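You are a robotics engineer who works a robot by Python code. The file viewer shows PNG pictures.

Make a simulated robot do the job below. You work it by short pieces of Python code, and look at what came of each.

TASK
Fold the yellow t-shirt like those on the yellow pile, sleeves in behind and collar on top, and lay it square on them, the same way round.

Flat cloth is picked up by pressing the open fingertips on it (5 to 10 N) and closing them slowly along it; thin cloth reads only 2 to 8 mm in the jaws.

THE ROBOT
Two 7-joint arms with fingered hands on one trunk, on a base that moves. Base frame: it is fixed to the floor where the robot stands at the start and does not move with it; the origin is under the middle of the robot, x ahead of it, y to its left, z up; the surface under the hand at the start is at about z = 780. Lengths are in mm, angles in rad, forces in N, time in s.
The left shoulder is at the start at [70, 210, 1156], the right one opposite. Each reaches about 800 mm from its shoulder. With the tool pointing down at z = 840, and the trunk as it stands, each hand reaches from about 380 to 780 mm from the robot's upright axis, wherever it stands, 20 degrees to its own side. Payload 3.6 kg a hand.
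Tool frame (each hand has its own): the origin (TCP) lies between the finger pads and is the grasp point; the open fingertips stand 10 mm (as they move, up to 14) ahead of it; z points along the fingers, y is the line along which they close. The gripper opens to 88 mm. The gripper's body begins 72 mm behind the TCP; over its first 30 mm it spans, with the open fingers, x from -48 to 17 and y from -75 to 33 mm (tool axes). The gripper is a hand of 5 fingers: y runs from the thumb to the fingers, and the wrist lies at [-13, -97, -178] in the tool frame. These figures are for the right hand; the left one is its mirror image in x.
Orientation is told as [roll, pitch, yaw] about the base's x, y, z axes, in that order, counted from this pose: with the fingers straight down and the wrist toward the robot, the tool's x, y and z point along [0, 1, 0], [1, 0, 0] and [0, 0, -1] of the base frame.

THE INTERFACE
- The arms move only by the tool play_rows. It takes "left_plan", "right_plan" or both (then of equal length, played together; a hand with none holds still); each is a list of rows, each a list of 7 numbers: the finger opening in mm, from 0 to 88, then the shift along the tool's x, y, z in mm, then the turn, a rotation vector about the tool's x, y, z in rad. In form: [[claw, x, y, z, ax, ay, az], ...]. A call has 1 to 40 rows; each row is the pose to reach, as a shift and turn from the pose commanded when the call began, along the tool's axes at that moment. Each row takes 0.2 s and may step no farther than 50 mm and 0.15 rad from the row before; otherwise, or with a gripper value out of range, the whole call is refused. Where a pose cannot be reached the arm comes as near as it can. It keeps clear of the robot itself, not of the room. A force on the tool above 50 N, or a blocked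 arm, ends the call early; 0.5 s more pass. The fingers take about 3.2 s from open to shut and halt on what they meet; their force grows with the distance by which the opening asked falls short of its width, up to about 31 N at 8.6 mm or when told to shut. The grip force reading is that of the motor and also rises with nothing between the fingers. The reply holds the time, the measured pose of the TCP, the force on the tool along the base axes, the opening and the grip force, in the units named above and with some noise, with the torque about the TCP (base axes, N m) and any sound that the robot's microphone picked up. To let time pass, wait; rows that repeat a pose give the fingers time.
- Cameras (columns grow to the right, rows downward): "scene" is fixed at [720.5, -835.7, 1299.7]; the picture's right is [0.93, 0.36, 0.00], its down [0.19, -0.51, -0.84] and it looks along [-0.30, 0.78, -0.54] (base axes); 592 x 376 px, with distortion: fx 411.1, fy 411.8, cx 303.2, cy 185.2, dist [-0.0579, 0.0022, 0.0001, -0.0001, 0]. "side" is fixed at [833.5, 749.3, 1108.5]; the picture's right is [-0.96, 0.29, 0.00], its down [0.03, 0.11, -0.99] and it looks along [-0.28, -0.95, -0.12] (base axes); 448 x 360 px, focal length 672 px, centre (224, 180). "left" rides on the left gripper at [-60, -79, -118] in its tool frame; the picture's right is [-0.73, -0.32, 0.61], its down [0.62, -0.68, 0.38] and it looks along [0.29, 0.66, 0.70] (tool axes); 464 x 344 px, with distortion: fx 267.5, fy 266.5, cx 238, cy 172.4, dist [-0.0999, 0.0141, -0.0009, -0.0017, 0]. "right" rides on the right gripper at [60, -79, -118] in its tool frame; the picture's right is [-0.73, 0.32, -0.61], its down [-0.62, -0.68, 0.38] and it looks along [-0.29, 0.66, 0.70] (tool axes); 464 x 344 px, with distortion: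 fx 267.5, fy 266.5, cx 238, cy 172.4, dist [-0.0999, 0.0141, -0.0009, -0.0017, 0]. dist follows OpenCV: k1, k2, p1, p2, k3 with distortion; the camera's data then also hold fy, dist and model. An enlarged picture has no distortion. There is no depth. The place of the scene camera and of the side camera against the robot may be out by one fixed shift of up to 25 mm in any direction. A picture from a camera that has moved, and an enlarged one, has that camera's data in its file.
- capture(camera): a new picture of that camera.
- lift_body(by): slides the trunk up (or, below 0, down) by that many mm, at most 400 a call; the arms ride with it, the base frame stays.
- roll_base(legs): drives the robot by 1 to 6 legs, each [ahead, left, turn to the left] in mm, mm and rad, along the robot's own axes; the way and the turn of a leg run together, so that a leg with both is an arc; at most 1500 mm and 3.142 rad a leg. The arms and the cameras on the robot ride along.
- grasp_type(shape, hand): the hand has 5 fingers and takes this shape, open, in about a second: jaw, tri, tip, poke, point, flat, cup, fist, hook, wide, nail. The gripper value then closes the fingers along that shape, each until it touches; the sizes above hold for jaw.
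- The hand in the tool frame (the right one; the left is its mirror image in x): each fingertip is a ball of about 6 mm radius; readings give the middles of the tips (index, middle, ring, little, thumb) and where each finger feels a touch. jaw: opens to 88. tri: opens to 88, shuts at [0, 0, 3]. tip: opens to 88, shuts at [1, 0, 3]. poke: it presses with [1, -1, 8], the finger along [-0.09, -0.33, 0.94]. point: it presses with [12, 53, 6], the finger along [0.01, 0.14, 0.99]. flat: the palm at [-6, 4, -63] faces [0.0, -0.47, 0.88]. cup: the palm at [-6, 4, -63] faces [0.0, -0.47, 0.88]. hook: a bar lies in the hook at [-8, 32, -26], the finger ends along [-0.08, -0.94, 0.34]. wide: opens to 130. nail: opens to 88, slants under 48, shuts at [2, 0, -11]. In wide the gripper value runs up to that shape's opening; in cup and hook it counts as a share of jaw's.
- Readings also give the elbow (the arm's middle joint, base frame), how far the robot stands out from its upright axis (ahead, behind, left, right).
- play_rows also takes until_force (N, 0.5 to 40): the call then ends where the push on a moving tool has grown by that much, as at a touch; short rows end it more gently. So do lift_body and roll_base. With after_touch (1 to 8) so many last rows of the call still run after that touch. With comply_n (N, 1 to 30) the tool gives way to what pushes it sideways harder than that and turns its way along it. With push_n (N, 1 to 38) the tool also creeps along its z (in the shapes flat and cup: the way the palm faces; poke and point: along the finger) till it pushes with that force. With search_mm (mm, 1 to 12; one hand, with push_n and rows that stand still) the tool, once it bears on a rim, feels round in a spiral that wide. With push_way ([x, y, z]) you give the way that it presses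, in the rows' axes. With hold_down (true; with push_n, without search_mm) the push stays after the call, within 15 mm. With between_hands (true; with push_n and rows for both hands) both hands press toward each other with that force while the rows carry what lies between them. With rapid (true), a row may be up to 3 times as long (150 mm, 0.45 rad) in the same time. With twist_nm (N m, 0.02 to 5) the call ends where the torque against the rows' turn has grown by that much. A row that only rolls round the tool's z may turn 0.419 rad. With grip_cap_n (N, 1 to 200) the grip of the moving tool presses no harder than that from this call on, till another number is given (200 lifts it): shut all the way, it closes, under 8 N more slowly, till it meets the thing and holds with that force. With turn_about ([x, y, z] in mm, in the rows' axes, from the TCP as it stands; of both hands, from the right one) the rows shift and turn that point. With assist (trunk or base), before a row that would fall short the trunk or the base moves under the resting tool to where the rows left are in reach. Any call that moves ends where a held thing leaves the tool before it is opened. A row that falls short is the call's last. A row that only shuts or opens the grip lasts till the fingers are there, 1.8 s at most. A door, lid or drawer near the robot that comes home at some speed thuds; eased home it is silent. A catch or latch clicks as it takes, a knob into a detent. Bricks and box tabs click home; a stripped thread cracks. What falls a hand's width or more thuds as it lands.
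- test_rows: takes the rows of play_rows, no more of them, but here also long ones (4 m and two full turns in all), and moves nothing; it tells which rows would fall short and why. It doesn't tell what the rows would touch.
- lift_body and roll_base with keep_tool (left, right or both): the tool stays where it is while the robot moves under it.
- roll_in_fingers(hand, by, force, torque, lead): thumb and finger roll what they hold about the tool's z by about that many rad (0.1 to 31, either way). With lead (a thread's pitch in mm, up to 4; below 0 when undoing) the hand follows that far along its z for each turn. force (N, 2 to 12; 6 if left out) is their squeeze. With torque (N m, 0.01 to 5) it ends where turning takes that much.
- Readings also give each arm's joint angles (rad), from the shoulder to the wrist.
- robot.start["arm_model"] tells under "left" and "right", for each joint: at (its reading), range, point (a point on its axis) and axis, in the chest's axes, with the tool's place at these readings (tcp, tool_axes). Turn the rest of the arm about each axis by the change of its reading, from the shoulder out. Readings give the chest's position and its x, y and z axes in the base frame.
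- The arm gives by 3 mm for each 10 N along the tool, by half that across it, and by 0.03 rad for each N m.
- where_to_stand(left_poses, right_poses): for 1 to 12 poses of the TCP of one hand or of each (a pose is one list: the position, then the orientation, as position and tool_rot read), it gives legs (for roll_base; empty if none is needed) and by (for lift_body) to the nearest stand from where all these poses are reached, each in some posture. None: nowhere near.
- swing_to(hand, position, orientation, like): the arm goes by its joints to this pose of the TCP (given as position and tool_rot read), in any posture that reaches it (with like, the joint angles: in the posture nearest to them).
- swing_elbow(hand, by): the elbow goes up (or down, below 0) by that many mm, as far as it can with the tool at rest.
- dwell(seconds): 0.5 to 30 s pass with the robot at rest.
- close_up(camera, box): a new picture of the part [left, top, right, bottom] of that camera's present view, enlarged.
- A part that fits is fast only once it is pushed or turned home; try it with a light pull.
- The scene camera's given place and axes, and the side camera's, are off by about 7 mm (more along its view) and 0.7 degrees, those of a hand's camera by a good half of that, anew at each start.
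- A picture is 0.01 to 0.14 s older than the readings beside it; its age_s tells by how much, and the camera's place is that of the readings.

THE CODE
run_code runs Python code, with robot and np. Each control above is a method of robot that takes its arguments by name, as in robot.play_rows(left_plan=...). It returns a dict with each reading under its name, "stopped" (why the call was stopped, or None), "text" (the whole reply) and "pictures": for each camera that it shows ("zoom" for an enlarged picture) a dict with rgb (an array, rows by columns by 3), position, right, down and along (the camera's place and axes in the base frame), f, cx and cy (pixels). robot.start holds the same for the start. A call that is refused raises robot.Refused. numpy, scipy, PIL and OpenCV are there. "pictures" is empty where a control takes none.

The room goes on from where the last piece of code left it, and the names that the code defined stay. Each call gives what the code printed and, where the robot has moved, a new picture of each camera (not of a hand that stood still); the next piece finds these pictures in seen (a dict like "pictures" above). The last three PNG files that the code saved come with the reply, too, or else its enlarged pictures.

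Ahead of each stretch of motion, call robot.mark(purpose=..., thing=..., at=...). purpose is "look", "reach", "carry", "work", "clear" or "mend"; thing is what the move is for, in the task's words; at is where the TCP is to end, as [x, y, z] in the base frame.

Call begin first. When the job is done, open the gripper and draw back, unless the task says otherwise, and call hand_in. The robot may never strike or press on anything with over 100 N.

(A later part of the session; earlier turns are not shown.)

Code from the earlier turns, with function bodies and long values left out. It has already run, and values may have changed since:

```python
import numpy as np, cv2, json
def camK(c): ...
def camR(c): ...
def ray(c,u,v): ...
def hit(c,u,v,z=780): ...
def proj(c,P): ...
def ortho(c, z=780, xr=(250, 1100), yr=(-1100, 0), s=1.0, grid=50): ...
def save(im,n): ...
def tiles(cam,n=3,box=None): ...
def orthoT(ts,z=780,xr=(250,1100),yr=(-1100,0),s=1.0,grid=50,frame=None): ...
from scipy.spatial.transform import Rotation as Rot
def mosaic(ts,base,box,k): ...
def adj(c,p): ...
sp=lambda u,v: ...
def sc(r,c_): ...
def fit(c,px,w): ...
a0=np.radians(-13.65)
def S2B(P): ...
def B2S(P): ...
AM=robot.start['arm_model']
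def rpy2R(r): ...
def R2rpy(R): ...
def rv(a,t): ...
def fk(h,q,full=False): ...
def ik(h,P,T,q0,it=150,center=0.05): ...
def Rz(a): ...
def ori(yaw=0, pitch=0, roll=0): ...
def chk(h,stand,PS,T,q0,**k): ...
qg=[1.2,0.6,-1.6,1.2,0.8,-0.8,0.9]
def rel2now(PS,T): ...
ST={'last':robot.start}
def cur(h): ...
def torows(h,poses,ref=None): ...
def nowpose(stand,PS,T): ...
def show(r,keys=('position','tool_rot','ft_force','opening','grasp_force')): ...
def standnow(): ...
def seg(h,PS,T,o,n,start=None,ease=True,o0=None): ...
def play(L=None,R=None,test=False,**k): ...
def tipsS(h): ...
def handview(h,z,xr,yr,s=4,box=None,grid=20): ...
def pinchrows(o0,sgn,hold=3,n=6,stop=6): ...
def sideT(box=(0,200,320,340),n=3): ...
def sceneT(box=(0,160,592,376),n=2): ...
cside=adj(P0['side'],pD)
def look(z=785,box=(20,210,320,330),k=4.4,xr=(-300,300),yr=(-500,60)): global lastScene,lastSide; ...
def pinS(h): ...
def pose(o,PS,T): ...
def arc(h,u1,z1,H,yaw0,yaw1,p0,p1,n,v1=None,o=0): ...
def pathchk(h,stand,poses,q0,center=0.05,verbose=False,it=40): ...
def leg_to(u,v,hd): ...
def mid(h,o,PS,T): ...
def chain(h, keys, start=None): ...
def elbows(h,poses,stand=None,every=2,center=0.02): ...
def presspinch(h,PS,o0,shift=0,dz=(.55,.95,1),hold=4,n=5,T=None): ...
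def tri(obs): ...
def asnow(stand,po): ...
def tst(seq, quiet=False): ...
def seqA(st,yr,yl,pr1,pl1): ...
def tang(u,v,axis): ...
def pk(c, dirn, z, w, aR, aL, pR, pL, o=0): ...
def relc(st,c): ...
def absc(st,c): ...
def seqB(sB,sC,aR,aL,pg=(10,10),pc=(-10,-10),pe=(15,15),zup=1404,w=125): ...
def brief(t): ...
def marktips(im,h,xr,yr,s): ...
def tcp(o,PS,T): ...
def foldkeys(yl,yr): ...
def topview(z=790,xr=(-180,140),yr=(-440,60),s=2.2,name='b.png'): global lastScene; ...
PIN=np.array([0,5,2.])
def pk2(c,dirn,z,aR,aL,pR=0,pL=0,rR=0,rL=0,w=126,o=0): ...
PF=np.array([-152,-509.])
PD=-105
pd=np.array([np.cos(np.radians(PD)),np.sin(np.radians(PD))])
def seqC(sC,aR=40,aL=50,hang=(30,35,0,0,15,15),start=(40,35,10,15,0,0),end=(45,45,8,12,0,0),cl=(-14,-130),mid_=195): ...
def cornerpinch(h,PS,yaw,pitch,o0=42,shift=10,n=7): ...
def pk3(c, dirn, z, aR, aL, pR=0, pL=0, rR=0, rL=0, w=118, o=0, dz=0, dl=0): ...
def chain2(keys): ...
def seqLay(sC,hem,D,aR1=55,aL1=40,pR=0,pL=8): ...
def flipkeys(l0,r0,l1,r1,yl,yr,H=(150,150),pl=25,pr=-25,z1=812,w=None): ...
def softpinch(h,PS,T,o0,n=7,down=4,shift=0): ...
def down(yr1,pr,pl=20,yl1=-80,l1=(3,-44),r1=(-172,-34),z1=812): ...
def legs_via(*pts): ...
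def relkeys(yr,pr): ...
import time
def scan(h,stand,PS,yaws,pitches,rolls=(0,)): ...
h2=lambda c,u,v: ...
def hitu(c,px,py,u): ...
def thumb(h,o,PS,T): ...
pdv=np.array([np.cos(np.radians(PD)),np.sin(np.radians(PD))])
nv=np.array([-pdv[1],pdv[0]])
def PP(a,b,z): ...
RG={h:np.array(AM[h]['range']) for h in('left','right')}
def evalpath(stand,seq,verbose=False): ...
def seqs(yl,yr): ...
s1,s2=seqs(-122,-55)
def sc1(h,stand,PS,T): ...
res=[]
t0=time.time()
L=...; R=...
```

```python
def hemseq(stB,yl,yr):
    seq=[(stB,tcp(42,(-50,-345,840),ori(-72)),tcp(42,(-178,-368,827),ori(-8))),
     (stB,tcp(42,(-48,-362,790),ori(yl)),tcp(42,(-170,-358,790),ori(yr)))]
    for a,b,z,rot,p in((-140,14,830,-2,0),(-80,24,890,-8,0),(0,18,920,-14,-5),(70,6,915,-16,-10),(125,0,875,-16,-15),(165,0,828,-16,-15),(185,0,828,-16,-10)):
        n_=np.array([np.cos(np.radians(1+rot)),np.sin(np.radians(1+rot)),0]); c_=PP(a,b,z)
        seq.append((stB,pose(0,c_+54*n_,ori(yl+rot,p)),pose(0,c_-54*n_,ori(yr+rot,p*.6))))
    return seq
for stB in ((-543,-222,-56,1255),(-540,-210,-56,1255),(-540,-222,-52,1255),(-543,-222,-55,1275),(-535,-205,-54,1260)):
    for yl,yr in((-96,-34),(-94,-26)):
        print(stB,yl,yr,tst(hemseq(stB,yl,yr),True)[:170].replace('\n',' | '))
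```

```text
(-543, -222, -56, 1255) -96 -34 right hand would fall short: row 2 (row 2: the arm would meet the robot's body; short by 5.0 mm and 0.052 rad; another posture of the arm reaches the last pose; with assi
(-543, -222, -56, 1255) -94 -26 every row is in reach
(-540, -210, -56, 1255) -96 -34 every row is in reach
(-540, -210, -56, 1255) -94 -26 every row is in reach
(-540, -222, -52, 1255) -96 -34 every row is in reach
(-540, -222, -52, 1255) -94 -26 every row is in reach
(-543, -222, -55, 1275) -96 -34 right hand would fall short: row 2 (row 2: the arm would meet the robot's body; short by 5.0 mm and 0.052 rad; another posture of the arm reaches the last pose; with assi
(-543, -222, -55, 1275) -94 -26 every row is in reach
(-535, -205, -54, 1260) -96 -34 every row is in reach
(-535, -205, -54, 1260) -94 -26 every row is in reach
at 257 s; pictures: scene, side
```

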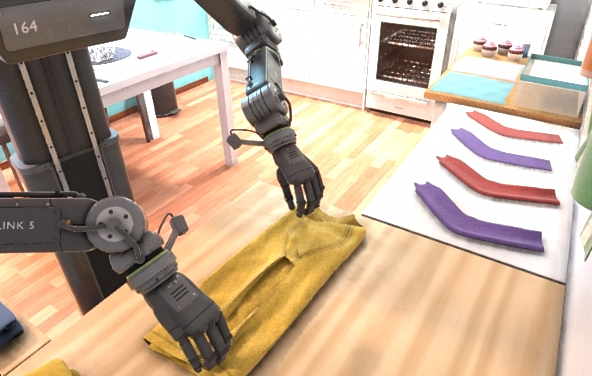

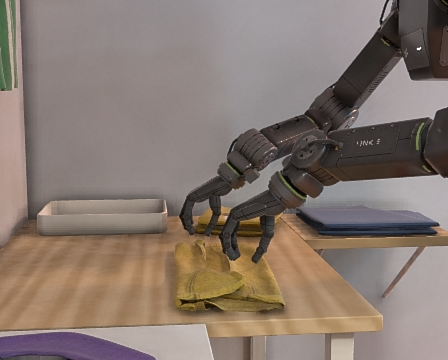

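```python
robot.mark(purpose='reach',thing='yellow t-shirt hem corners',at=[float(x) for x in S2B((-48,-362,800))])
L,R=chain2([((tcp(30,(-105,-170,872),ori(-42)),tcp(32,(-150,-364,856),ori(-4))),5),((tcp(42,(-52,-338,872),ori(-72)),tcp(42,(-180,-366,864),ori(-8))),6)])
r=play(L,R)
if r['stopped'] is None:
    r=show(robot.roll_base(legs=[leg_to(-540,-214,-54)],keep_tool='both')); print(r['text'][-600:])
    print(standnow())
```

```text
stopped: None clock 260.8
left S [ -52.9 -338.4  871.9] rot [ -0.2   0.  -85.8] F [0.0, 0.2, -0.3] open 41.5 g 0.0 q [ 0.83  0.17 -1.12  1.16  1.03 -0.89 -0.38]
right S [-179.3 -366.8  863.9] rot [  0.    0.  -21.5] F [-0.2, -0.3, 0.5] open 41.3 g 0.0 q [ 0.46  0.66 -1.17  2.03  0.06 -1.36  1.25]
base [27.8, -318.1, -0.364] chest [31.3, -322.3, 1289.1]
stopped: None clock 268.2
left S [ -53.  -341.   871.8] rot [ -0.1   0.  -86.3] F [-0.4, -1.0, -0.1] open 41.5 g 0.0 q [-0.03  1.33 -0.68  2.03  0.53 -0.52  0.7 ]
right S [-179.1 -368.7  864.5] rot [ -0.1   0.1 -22.1] F [-0.2, -0.4, -0.1] open 41.3 g 0.0 q [ 0.64 -0.05 -1.51  1.57  0.18 -1.18  0.83]
base [72.1, -333.3, -1.185] chest [73.5, -333.2, 1289.2]
 [-0.2, -0.4, -0.1]
right_torque: [0.06, -0.04, 0.02]
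right_opening: 41.3
right_grasp_force: 0.0
right_shape: jaw
right_fingertips: [[6.2, 25.7, 3.1], [-9.5, 27.4, 2.9], [-23.3, 26.8, 0.1], [-36.4, 27.8, -9.4], [-0.3, -29.1, 2.1]]
right_joint angles: [0.644, -0.047, -1.511, 1.567, 0.18, -1.178, 0.827]
right_elbow: [11.0, -631.0, 1046.0]
trunk travel left (down, up): [-825.0, 115.0]
robot x, y, heading: [72.1, -333.3, -1.185]
stands out: [450.0, 270.0, 580.0, 270.0]
chest position: [73.5, -333.2, 1289.2]
chest axes: [[0.3747, -0.9271, -0.0014], [0.9271, 0.3747, -0.0016], [0.0021, -0.0007, 1.0]]
(np.float64(-539.055552481906), np.float64(-213.44036951436118), np.float64(-54.34323780335452), np.float64(1289.2))
at 268 s; pictures: scene, right, left, side
```

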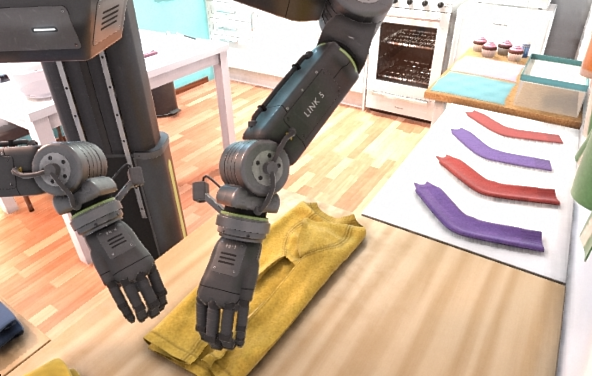

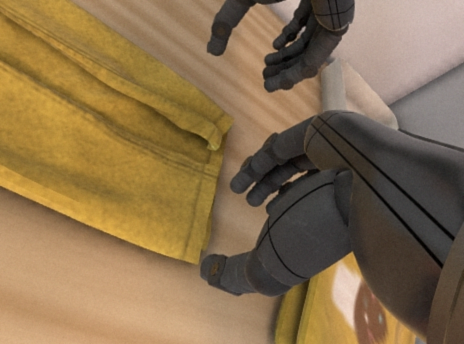

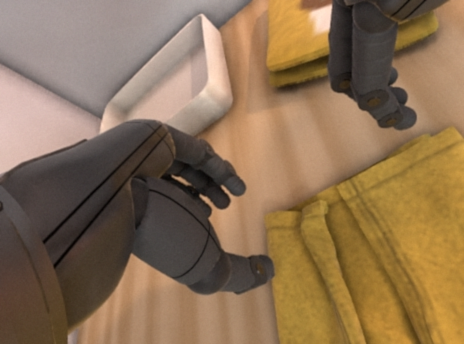

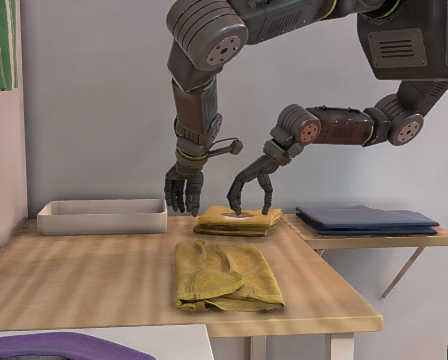

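```python
a=handview('left',790,(-220,20),(-440,-280),s=4); b=handview('right',790,(-220,20),(-440,-280),s=4)
save(np.hstack([a,b]),'a.png')
print(ST['last']['left_joint angles'],B2S(ST['last']['left_elbow']),B2S(ST['last']['right_elbow']))
```

```text
[-0.026, 1.335, -0.681, 2.032, 0.534, -0.522, 0.696] [ -79.7    7.4 1200. ] [-529.51 -517.58 1046.  ]
at 268 s; pictures: a.png
```

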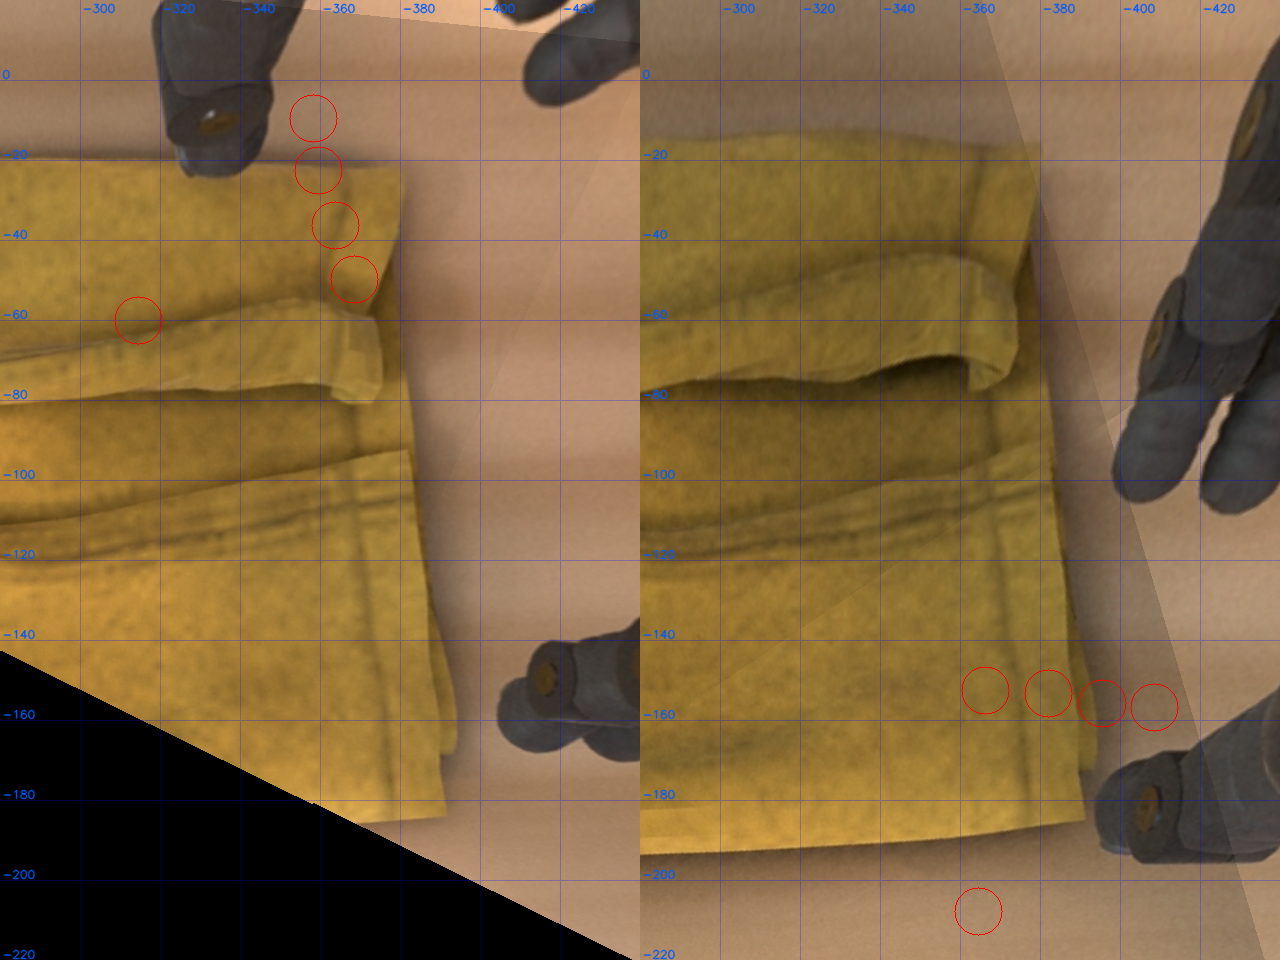

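```python
r=show(robot.lift_body(by=-33))
TL,TR=ori(-93),ori(-30)
L,R=chain2([((tcp(41,(-43,-362,816),ori(-90)),tcp(41,(-174,-360,816),ori(-27))),4),((tcp(41,(-42,-366,803),TL),tcp(41,(-173,-359,803),TR)),2)])
t=robot.test_rows(left_plan=torows('left',L+[tcp(41,(-42,-366,789),TL)]),right_plan=torows('right',R+[tcp(41,(-173,-359,789),TR)]))['text']; print(t.split('\n')[0])
if t.startswith('every'):
    r=play(L,R)
    rl=presspinch('left',(-42,-366,794),41,shift=-12,dz=(.6,1),hold=3,n=7); rr=presspinch('right',(-173,-359,794),41,shift=8,dz=(.6,1),hold=3,n=7)
    r=show(robot.play_rows(left_plan=rl,right_plan=rr,push_n=6.5)); print(r['left_fingertips'],r['right_fingertips'],pinS('left'),pinS('right'))
    save(np.hstack([robot.close_up(camera='left',box=[150,130,330,310])['pictures']['zoom']['rgb'],robot.close_up(camera='right',box=[140,130,320,310])['pictures']['zoom']['rgb']]),'c.png')
    look(792,xr=(-300,100),yr=(-480,120))
```

```text
stopped: None clock 269.2
left S [ -52.8 -341.   838.9] rot [ -0.1   0.  -86.3] F [-0.2, 0.3, 0.4] open 41.5 g 0.2 q [-0.03  1.34 -0.68  2.03  0.53 -0.52  0.7 ]
right S [-179.1 -368.4  832. ] rot [ -0.1   0.1 -22.1] F [-0.3, 0.0, 0.3] open 41.3 g 0.0 q [ 0.65 -0.04 -1.51  1.57  0.18 -1.18  0.83]
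base [72.1, -333.3, -1.185] chest [73.8, -333.5, 1256.0]
every row is in reach
stopped: None clock 272.2
left S [ -43.  -366.4  802.9] rot [  -0.3    0.  -106.8] F [0.8, -0.5, 0.4] open 41.5 g 0.0 q [ 0.31  1.23 -0.98  1.76  1.26 -0.41 -0.29]
right S [-172.5 -359.3  802.4] rot [  0.    0.2 -43.7] F [-0.1, -0.3, 0.6] open 41.3 g 0.0 q [ 0.57 -0.17 -1.56  1.39 -0.03 -1.31  1.21]
base [72.1, -333.3, -1.185] chest [73.9, -333.4, 1255.8]
stopped: None clock 275.5
left S [ -41.6 -354.7  793.4] rot [   0.1   -0.1 -106.7] F [0.0, 0.3, 6.7] open 0.0 g 31.1 q [ 0.29  1.23 -0.99  1.73  1.3  -0.37 -0.34]
right S [-166.9 -362.6  792.9] rot [  0.   -0.2 -43.7] F [-1.4, 0.7, 9.2] open 6.2 g 31.3 q [ 0.56 -0.19 -1.55  1.33 -0.04 -1.26  1.21]
base [72.0, -333.3, -1.185] chest [71.8, -332.1, 1255.8]
[[-5.3, 4.0, 4.4], [9.3, 3.9, 4.7], [24.0, -1.0, 0.7], [35.5, 0.0, -9.7], [-0.1, -10.2, 4.7]] [[7.7, 7.1, 2.4], [-8.4, 11.0, 2.1], [-22.8, 5.0, -0.6], [-35.8, 6.1, -10.9], [-2.4, 3.9, -2.5]] [ -41.82 -359.72  791.41] [-162.6  -365.15  790.92]
at 275 s; pictures: scene, right, left, side, c.png, a.png, b.png
```

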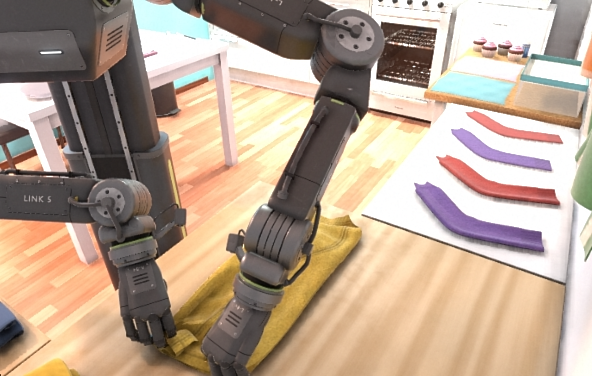

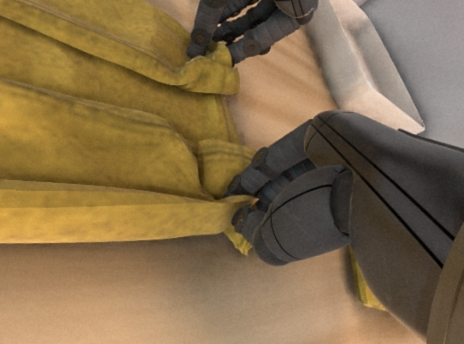

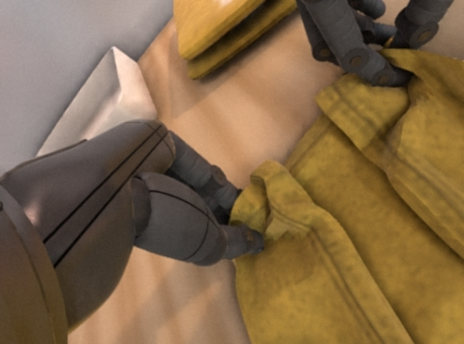

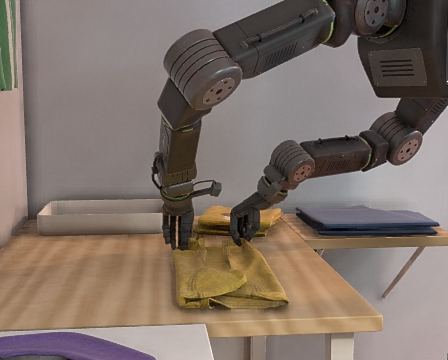

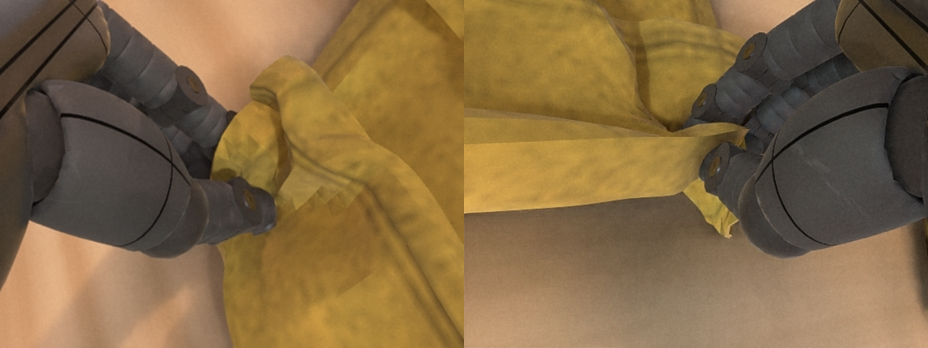

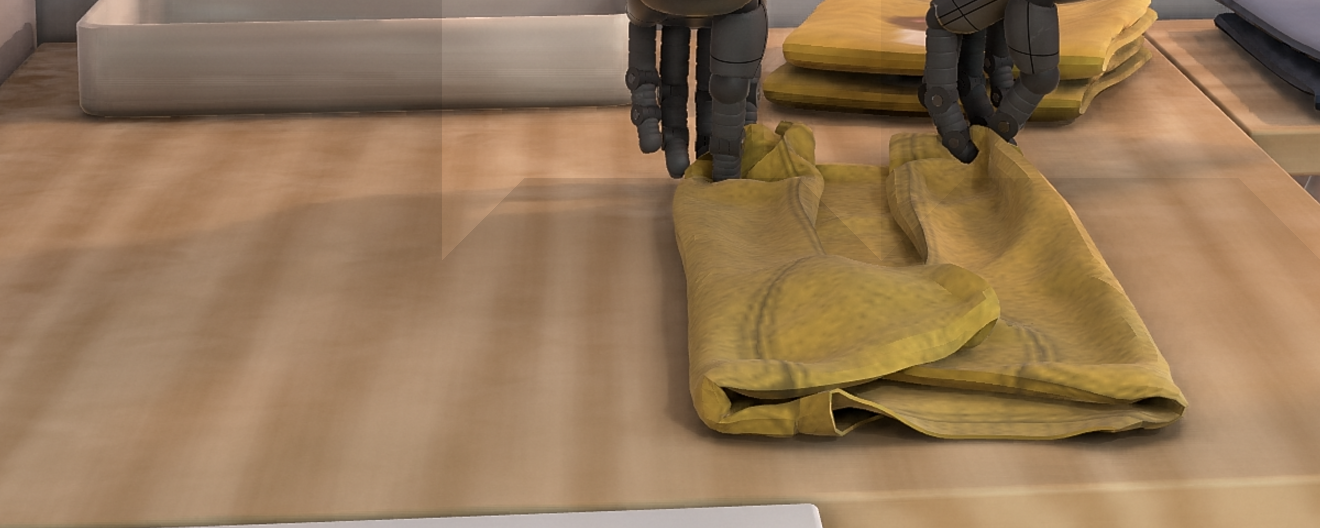

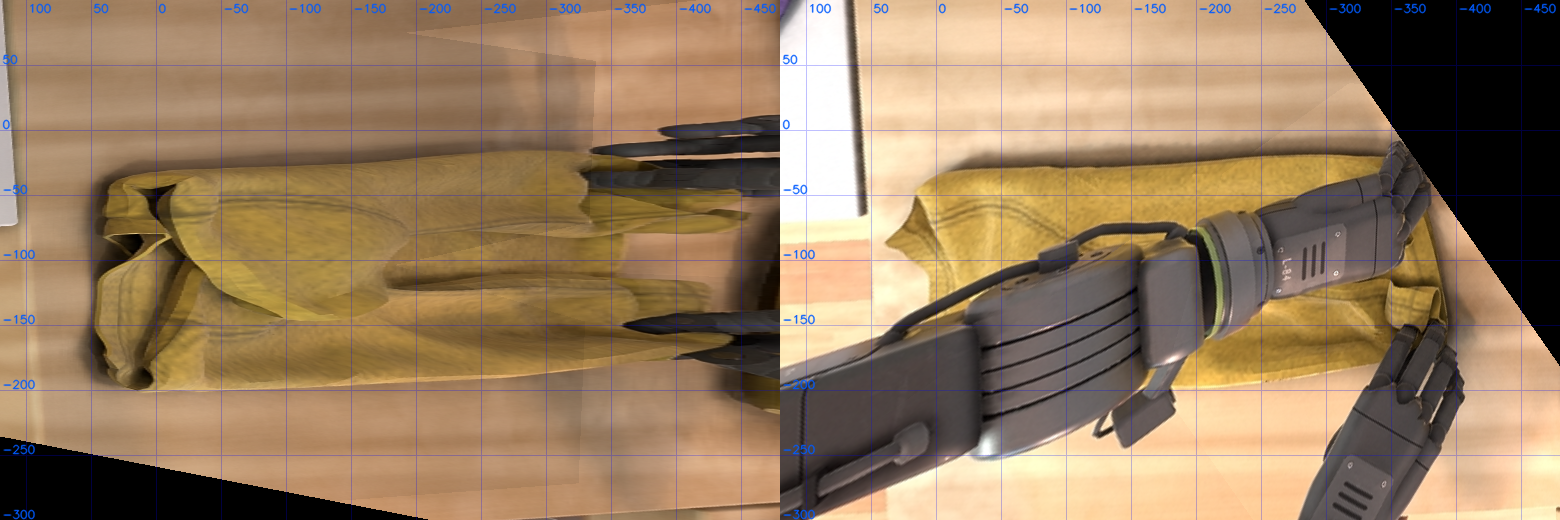

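```python
O0=np.array([-102,-358,792.]); D0=-88
G={h:cur(h) for h in('left','right')}
def rigid(O,dirn,tilt=0,o=0,O0_=None,D0_=None,G_=None):
    O0_=O0 if O0_ is None else O0_; D0_=D0 if D0_ is None else D0_; G_=G if G_ is None else G_
    lat=Rz(a0+np.radians(dirn))@np.array([0,1,0]); M=Rot.from_rotvec(-lat*np.radians(tilt)).as_matrix()@Rz(np.radians(dirn-D0_))
    out=[]
    for h in('left','right'):
        p,Rr=G_[h]; pin=p+Rr@PIN
        Mz=Rz(np.radians(dirn-D0_)); pn=S2B(O)+Mz@(pin-S2B(O0_)); T=M@Rr
        out.append((o,pn-T@PIN,T))
    return tuple(out)
d=O0[:2]-np.array(PF[:2]); print(d@pdv,d@nv)
keys=[(rigid(PP(-152,12,822),-89,-2),3),(rigid(PP(-110,22,872),-93,-6),4),(rigid(PP(-40,24,912),-99,-10),4),(rigid(PP(40,12,925),-104,-12),4),(rigid(PP(110,2,895),-105,-12),4)]
L,R=chain2(keys)
L2,R2=chain2(keys+[(rigid(PP(168,0,830),-105,-10),4)])
t=robot.test_rows(left_plan=torows('left',L2),right_plan=torows('right',R2))['text']; print(t)
print(Rz(-a0)@L[-1][2][:,2]); elbows('right',R2,every=4)
```

```text
-158.79575202477537 9.214615503972764
every row is in reach
left fingertips at the last pose, as now bent (base frame): [[346.0, -887.0, 824.0], [358.0, -895.0, 824.0], [373.0, -900.0, 829.0], [382.0, -909.0, 838.0], [359.0, -879.0, 826.0]]
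right fingertips at the last pose, as now bent (base frame): [[251.0, -834.0, 826.0], [239.0, -845.0, 823.0], [224.0, -847.0, 824.0], [212.0, -856.0, 833.0], [241.0, -836.0, 830.0]]
[ 0.06  0.2  -0.98]
   right 0 [-167. -364.  802.] [ 0.57 -0.18 -1.53  1.36 -0.03 -1.28  1.2 ] 0.0 [-510. -472. 1007.]
   right 4 [-166. -384.  848.] [ 0.61 -0.13 -1.43  1.51  0.06 -1.39  1.16] 0.0 [-513. -492. 1013.]
   right 8 [-173. -436.  896.] [ 0.95  0.   -1.56  1.65  0.41 -1.4   1.42] 0.0 [-502. -576. 1079.]
   right 12 [-198. -503.  922.] [ 1.07  0.19 -1.54  1.76  0.56 -1.36  1.48] 0.0 [-538. -626. 1111.]
   right 16 [-229. -571.  917.] [ 1.13  0.37 -1.57  1.79  0.63 -1.23  1.46] 0.0 [-584. -657. 1131.]
   right 20 [-252. -630.  869.] [ 1.09  0.47 -1.61  1.66  0.61 -1.03  1.37] 0.0 [-613. -661. 1124.]
   right 22 [-259. -657.  831.] [ 1.04  0.46 -1.63  1.53  0.58 -0.92  1.32] 0.0 [-617. -655. 1111.]
at 275 s; pictures: scene, side
```

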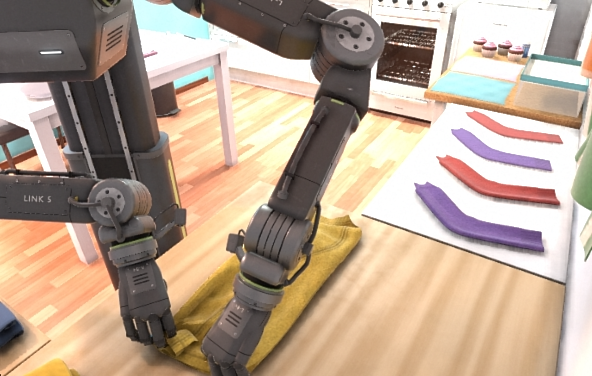

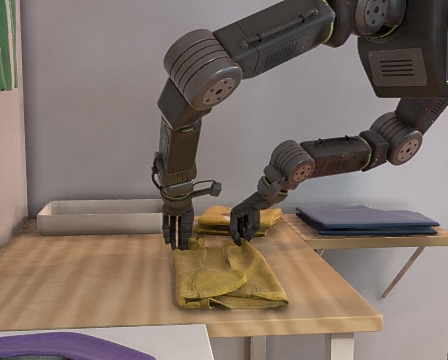

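```python
robot.mark(purpose='carry',thing='yellow t-shirt hem half onto the yellow pile',at=[float(x) for x in S2B(PP(168,60,830))])
r=play(L,R); print(B2S(r['right_elbow']),B2S(r['left_elbow']))
look(800,box=(120,160,330,330),k=4.4,xr=(-350,50),yr=(-760,-100))
```

```text
stopped: None clock 280.0
left S [-120.7 -630.9  894. ] rot [  -1.3   12.  -123.9] F [-0.7, -0.7, 1.3] open 0.0 g 30.8 q [ 0.97  0.43 -1.07  1.22  1.15 -1.17 -0.34]
right S [-241.3 -602.7  892.9] rot [ 10.2   6.4 -59.9] F [0.0, 0.1, -0.4] open 1.4 g 30.7 q [ 1.23  0.42 -1.74  1.75  0.67 -1.07  1.52]
base [72.1, -333.3, -1.185] chest [72.8, -335.9, 1256.5]
[-593.62 -673.1  1155.  ] [-102.79 -287.37 1104.  ]
at 280 s; pictures: scene, right, left, side, a.png, b.png
```

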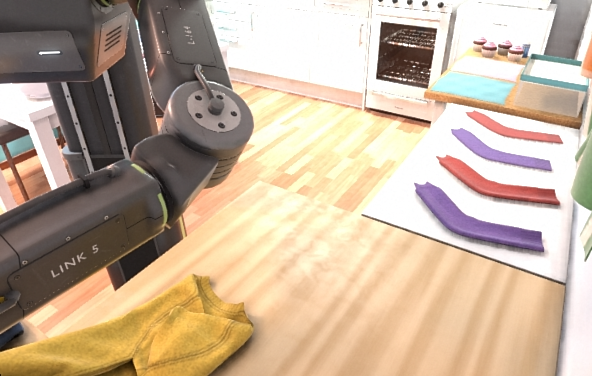

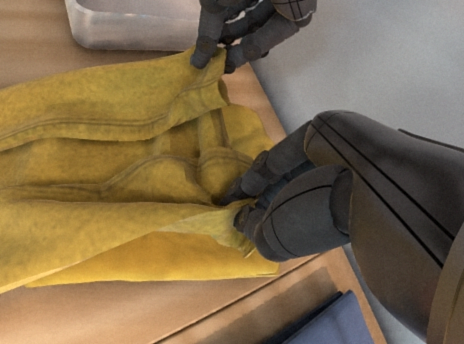

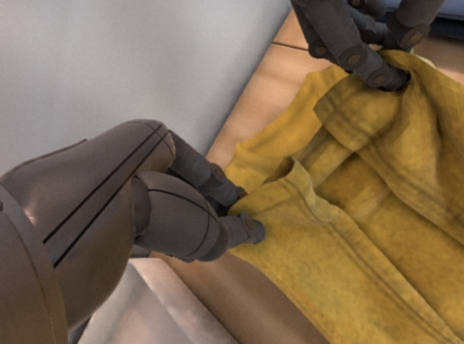

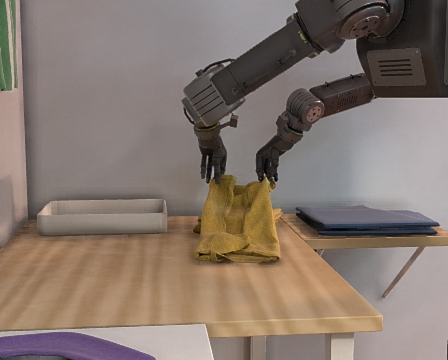

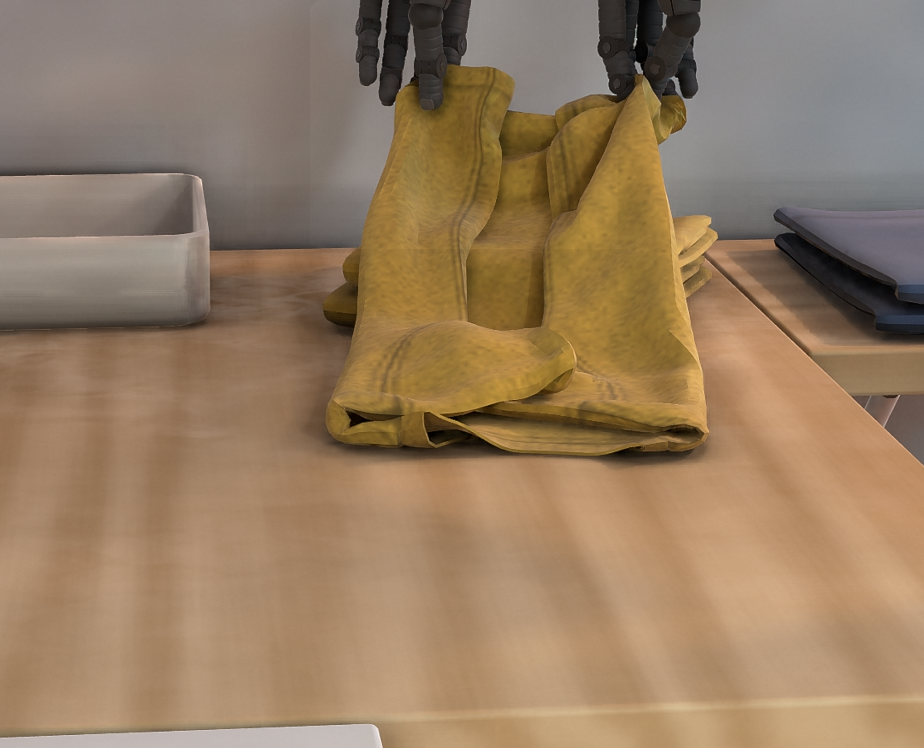

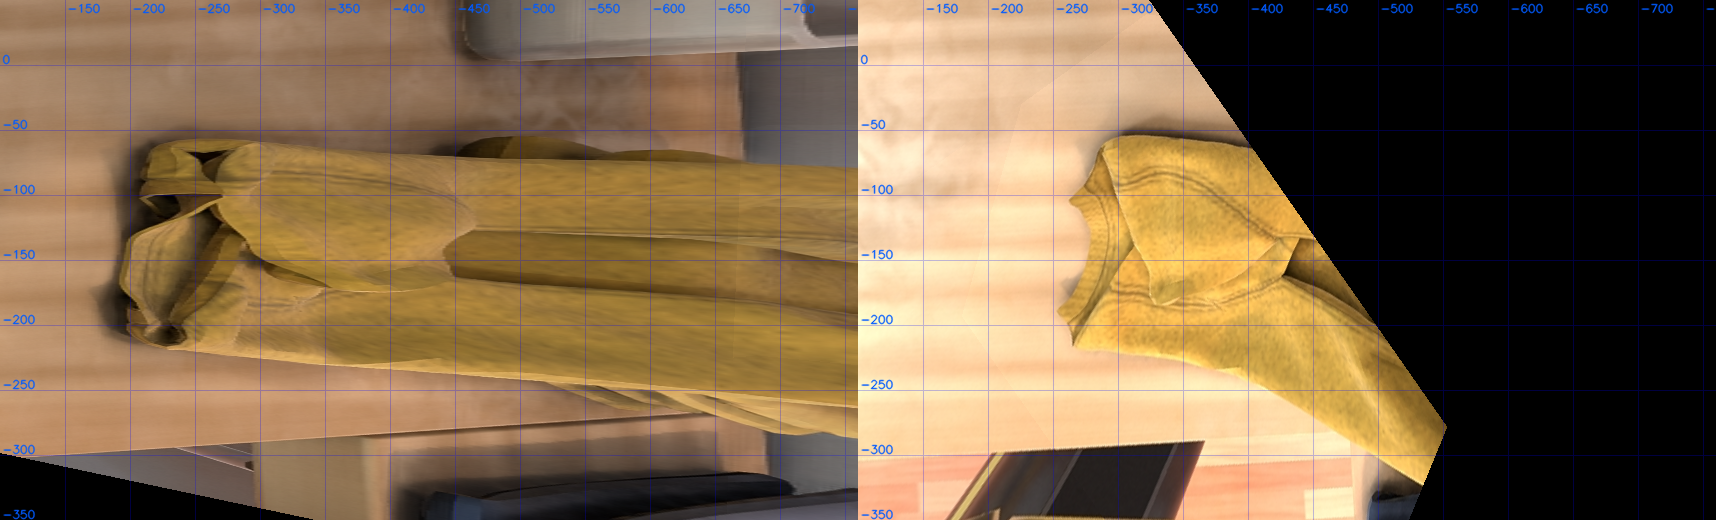

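```python
def spread(pr,dl,dr):
    n3=Rz(a0)@np.r_[nv,0]; (o1,p1,T1),(o2,p2,T2)=pr; return ((o1,p1+n3*dl,T1),(o2,p2-n3*dr,T2))
keys=[(spread(rigid(PP(140,3,866),-105,-11),2,2),3),(spread(rigid(PP(160,2,831),-105,-8),3,4),4)]
L,R=chain2(keys)
t=robot.test_rows(left_plan=torows('left',L),right_plan=torows('right',R))['text']; print(t.split('\n')[0])
def P2B(Q):
    Q=np.atleast_2d(Q); S=np.c_[np.array(PF[:2])+Q[:,:1]*pdv+Q[:,1:2]*nv,Q[:,2]]; return S2B(S)
def pileview(ts,z,s=2.4,xr=(-80,260),yr=(-140,140)):
    im=orthoT(ts,z,xr=xr,yr=yr,s=s,frame=P2B,grid=20)
    f=lambda a,b:(int((yr[1]-b)*s),int((xr[1]-a)*s))
    cv2.rectangle(im,f(0,86),f(187,-86),(0,255,0),1); return im
if t.startswith('every'):
    r=play(L,R); print(B2S(r['right_elbow']))
    lastSide=sideT((150,170,320,290)); save(mosaic(lastSide,cside,(150,170,320,290),6),'a.png')
    save(np.hstack([pileview(tiles('left',2),822),pileview(tiles('right',2),822)]),'b.png')
```

```text
every row is in reach
stopped: None clock 282.0
left S [-129.7 -679.8  835.7] rot [  -0.2    7.7 -123.8] F [-1.2, 0.1, 6.4] open 0.0 g 30.9 q [ 0.96  0.2  -1.04  0.79  1.17 -0.96 -0.59]
right S [-258.3 -647.4  837. ] rot [  6.8   3.5 -60.4] F [1.9, 2.6, 10.3] open 1.4 g 31.0 q [ 1.14  0.44 -1.77  1.59  0.54 -0.94  1.47]
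base [72.1, -333.2, -1.185] chest [71.7, -333.1, 1256.8]
[-605.7  -665.74 1131.  ]
at 285 s; pictures: scene, right, left, side, a.png, b.png
```

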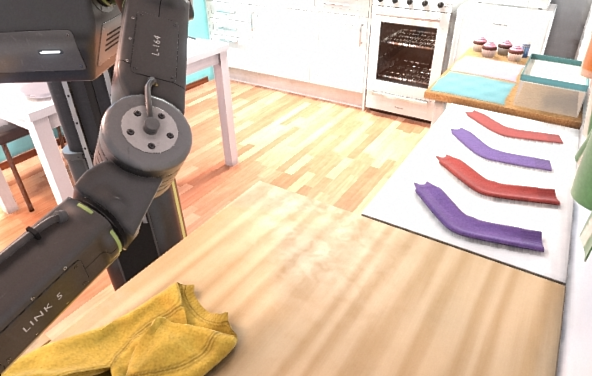

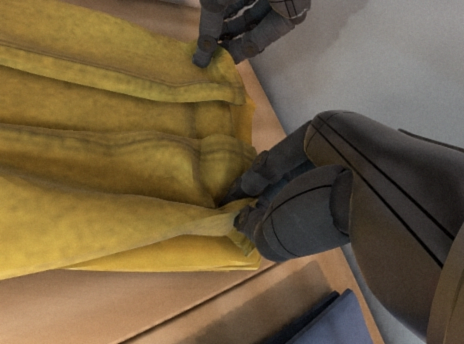

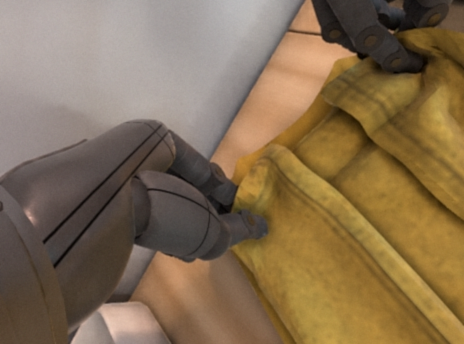

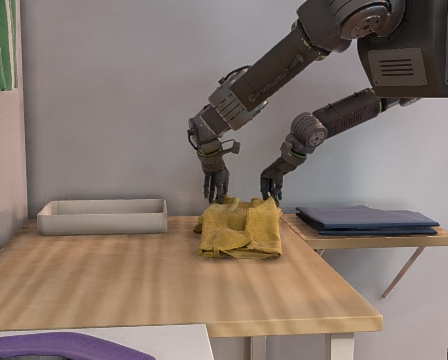

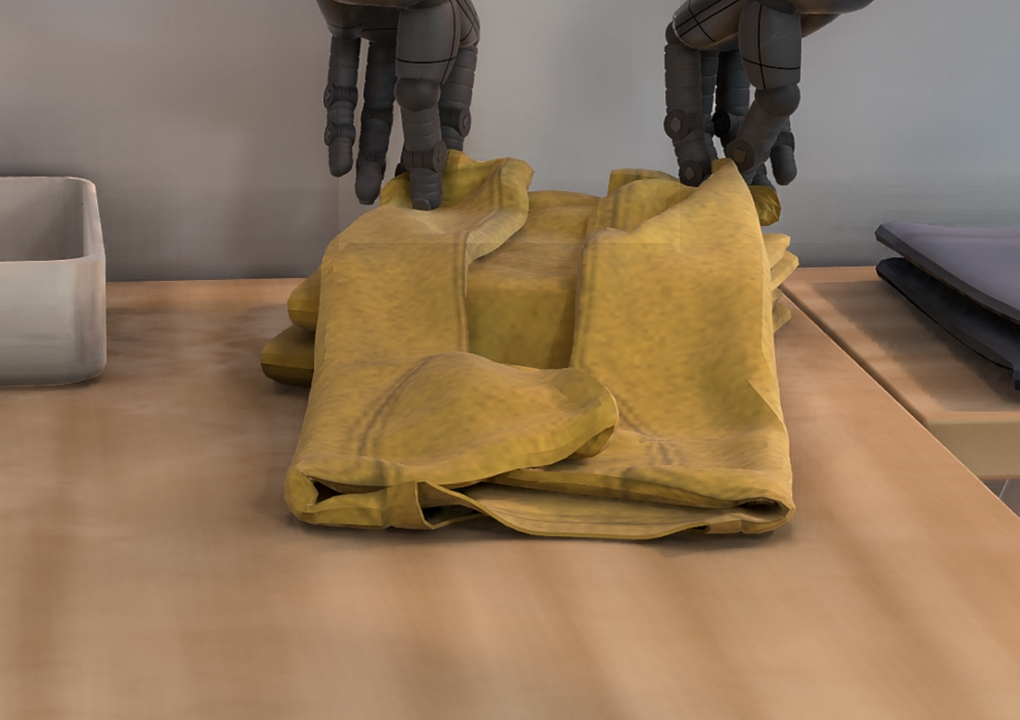

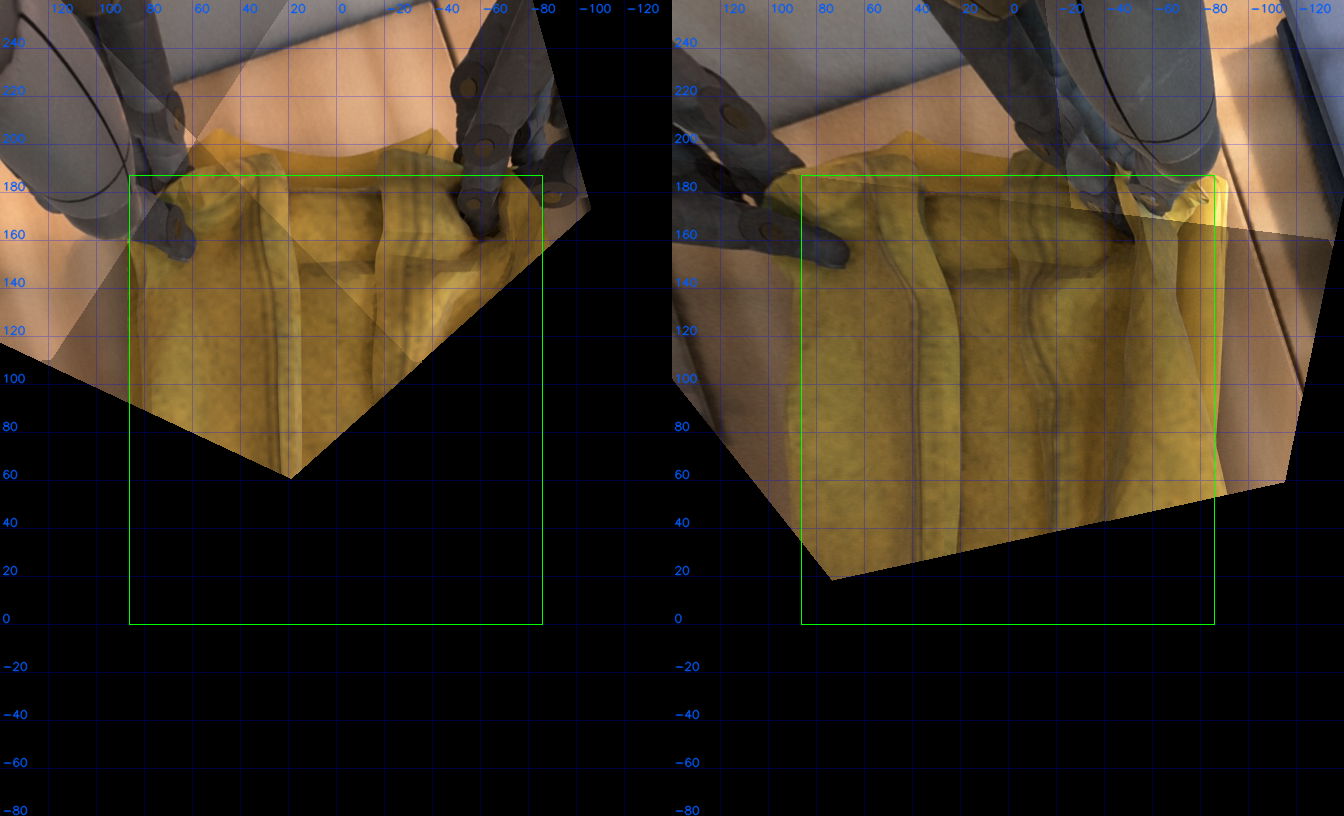

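```python
pl,TLc=cur('left'); pr_,TRc=cur('right')
yl=TLc[:,1].copy(); yl[2]=0; yl/=np.linalg.norm(yl); yr_=TRc[:,1].copy(); yr_[2]=0; yr_/=np.linalg.norm(yr_); up=np.array([0,0,1.])
TL2,TR2=ori(-110,0),ori(-46,0)
keys=[(((10,pl+up*3+yl*3,TLc),(10,pr_+up*4-yr_*3,TRc)),2),(((20,pl+up*4+yl*8,TL2),(20,pr_+up*5-yr_*6,TR2)),3),
(((20,pl+up*4+yl*28,TL2),(20,pr_+up*4-yr_*32,TR2)),4),(((24,pl+up*36+yl*22,TL2),(24,pr_+up*36-yr_*34,TR2)),3),
((tcp(32,PP(90,75,900),ori(-110)),tcp(32,PP(90,-75,900),ori(-46))),4)]
L,R=chain2(keys)
rl,rr=torows('left',L),torows('right',R)
t=robot.test_rows(left_plan=rl,right_plan=rr)['text']; print(t.split('\n')[0])
if t.startswith('every'):
    robot.mark(purpose='clear',thing='yellow t-shirt hem',at=[float(x) for x in S2B(PP(90,75,900))])
    r=play(L,R); print(B2S(r['right_elbow']))
    lastSide=sideT((150,170,320,290)); save(mosaic(lastSide,cside,(150,170,320,290),6),'a.png')
    save(np.hstack([pileview(tiles('left',2),826),pileview(tiles('right',2),826)]),'b.png')
    lastScene=sceneT((0,240,300,376)); save(pileview(lastScene,795,s=3,xr=(-280,-40),yr=(-180,100)),'c.png')
```

```text
every row is in reach
stopped: None clock 291.1
left S [-101.7 -615.4  897.6] rot [  -0.1    0.1 -123.5] F [0.1, -0.5, 0.6] open 31.2 g 0.0 q [ 0.85  0.58 -0.97  1.38  1.22 -0.99 -0.43]
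right S [-247.7 -578.3  896.1] rot [ -0.1   0.5 -59.8] F [-0.1, 0.1, -0.1] open 32.6 g 0.0 q [ 1.27  0.32 -1.83  1.84  0.53 -1.3   1.64]
base [72.1, -333.3, -1.185] chest [72.8, -335.9, 1255.8]
[-562.76 -664.58 1159.  ]
at 291 s; pictures: scene, right, left, side, a.png, b.png, c.png
```

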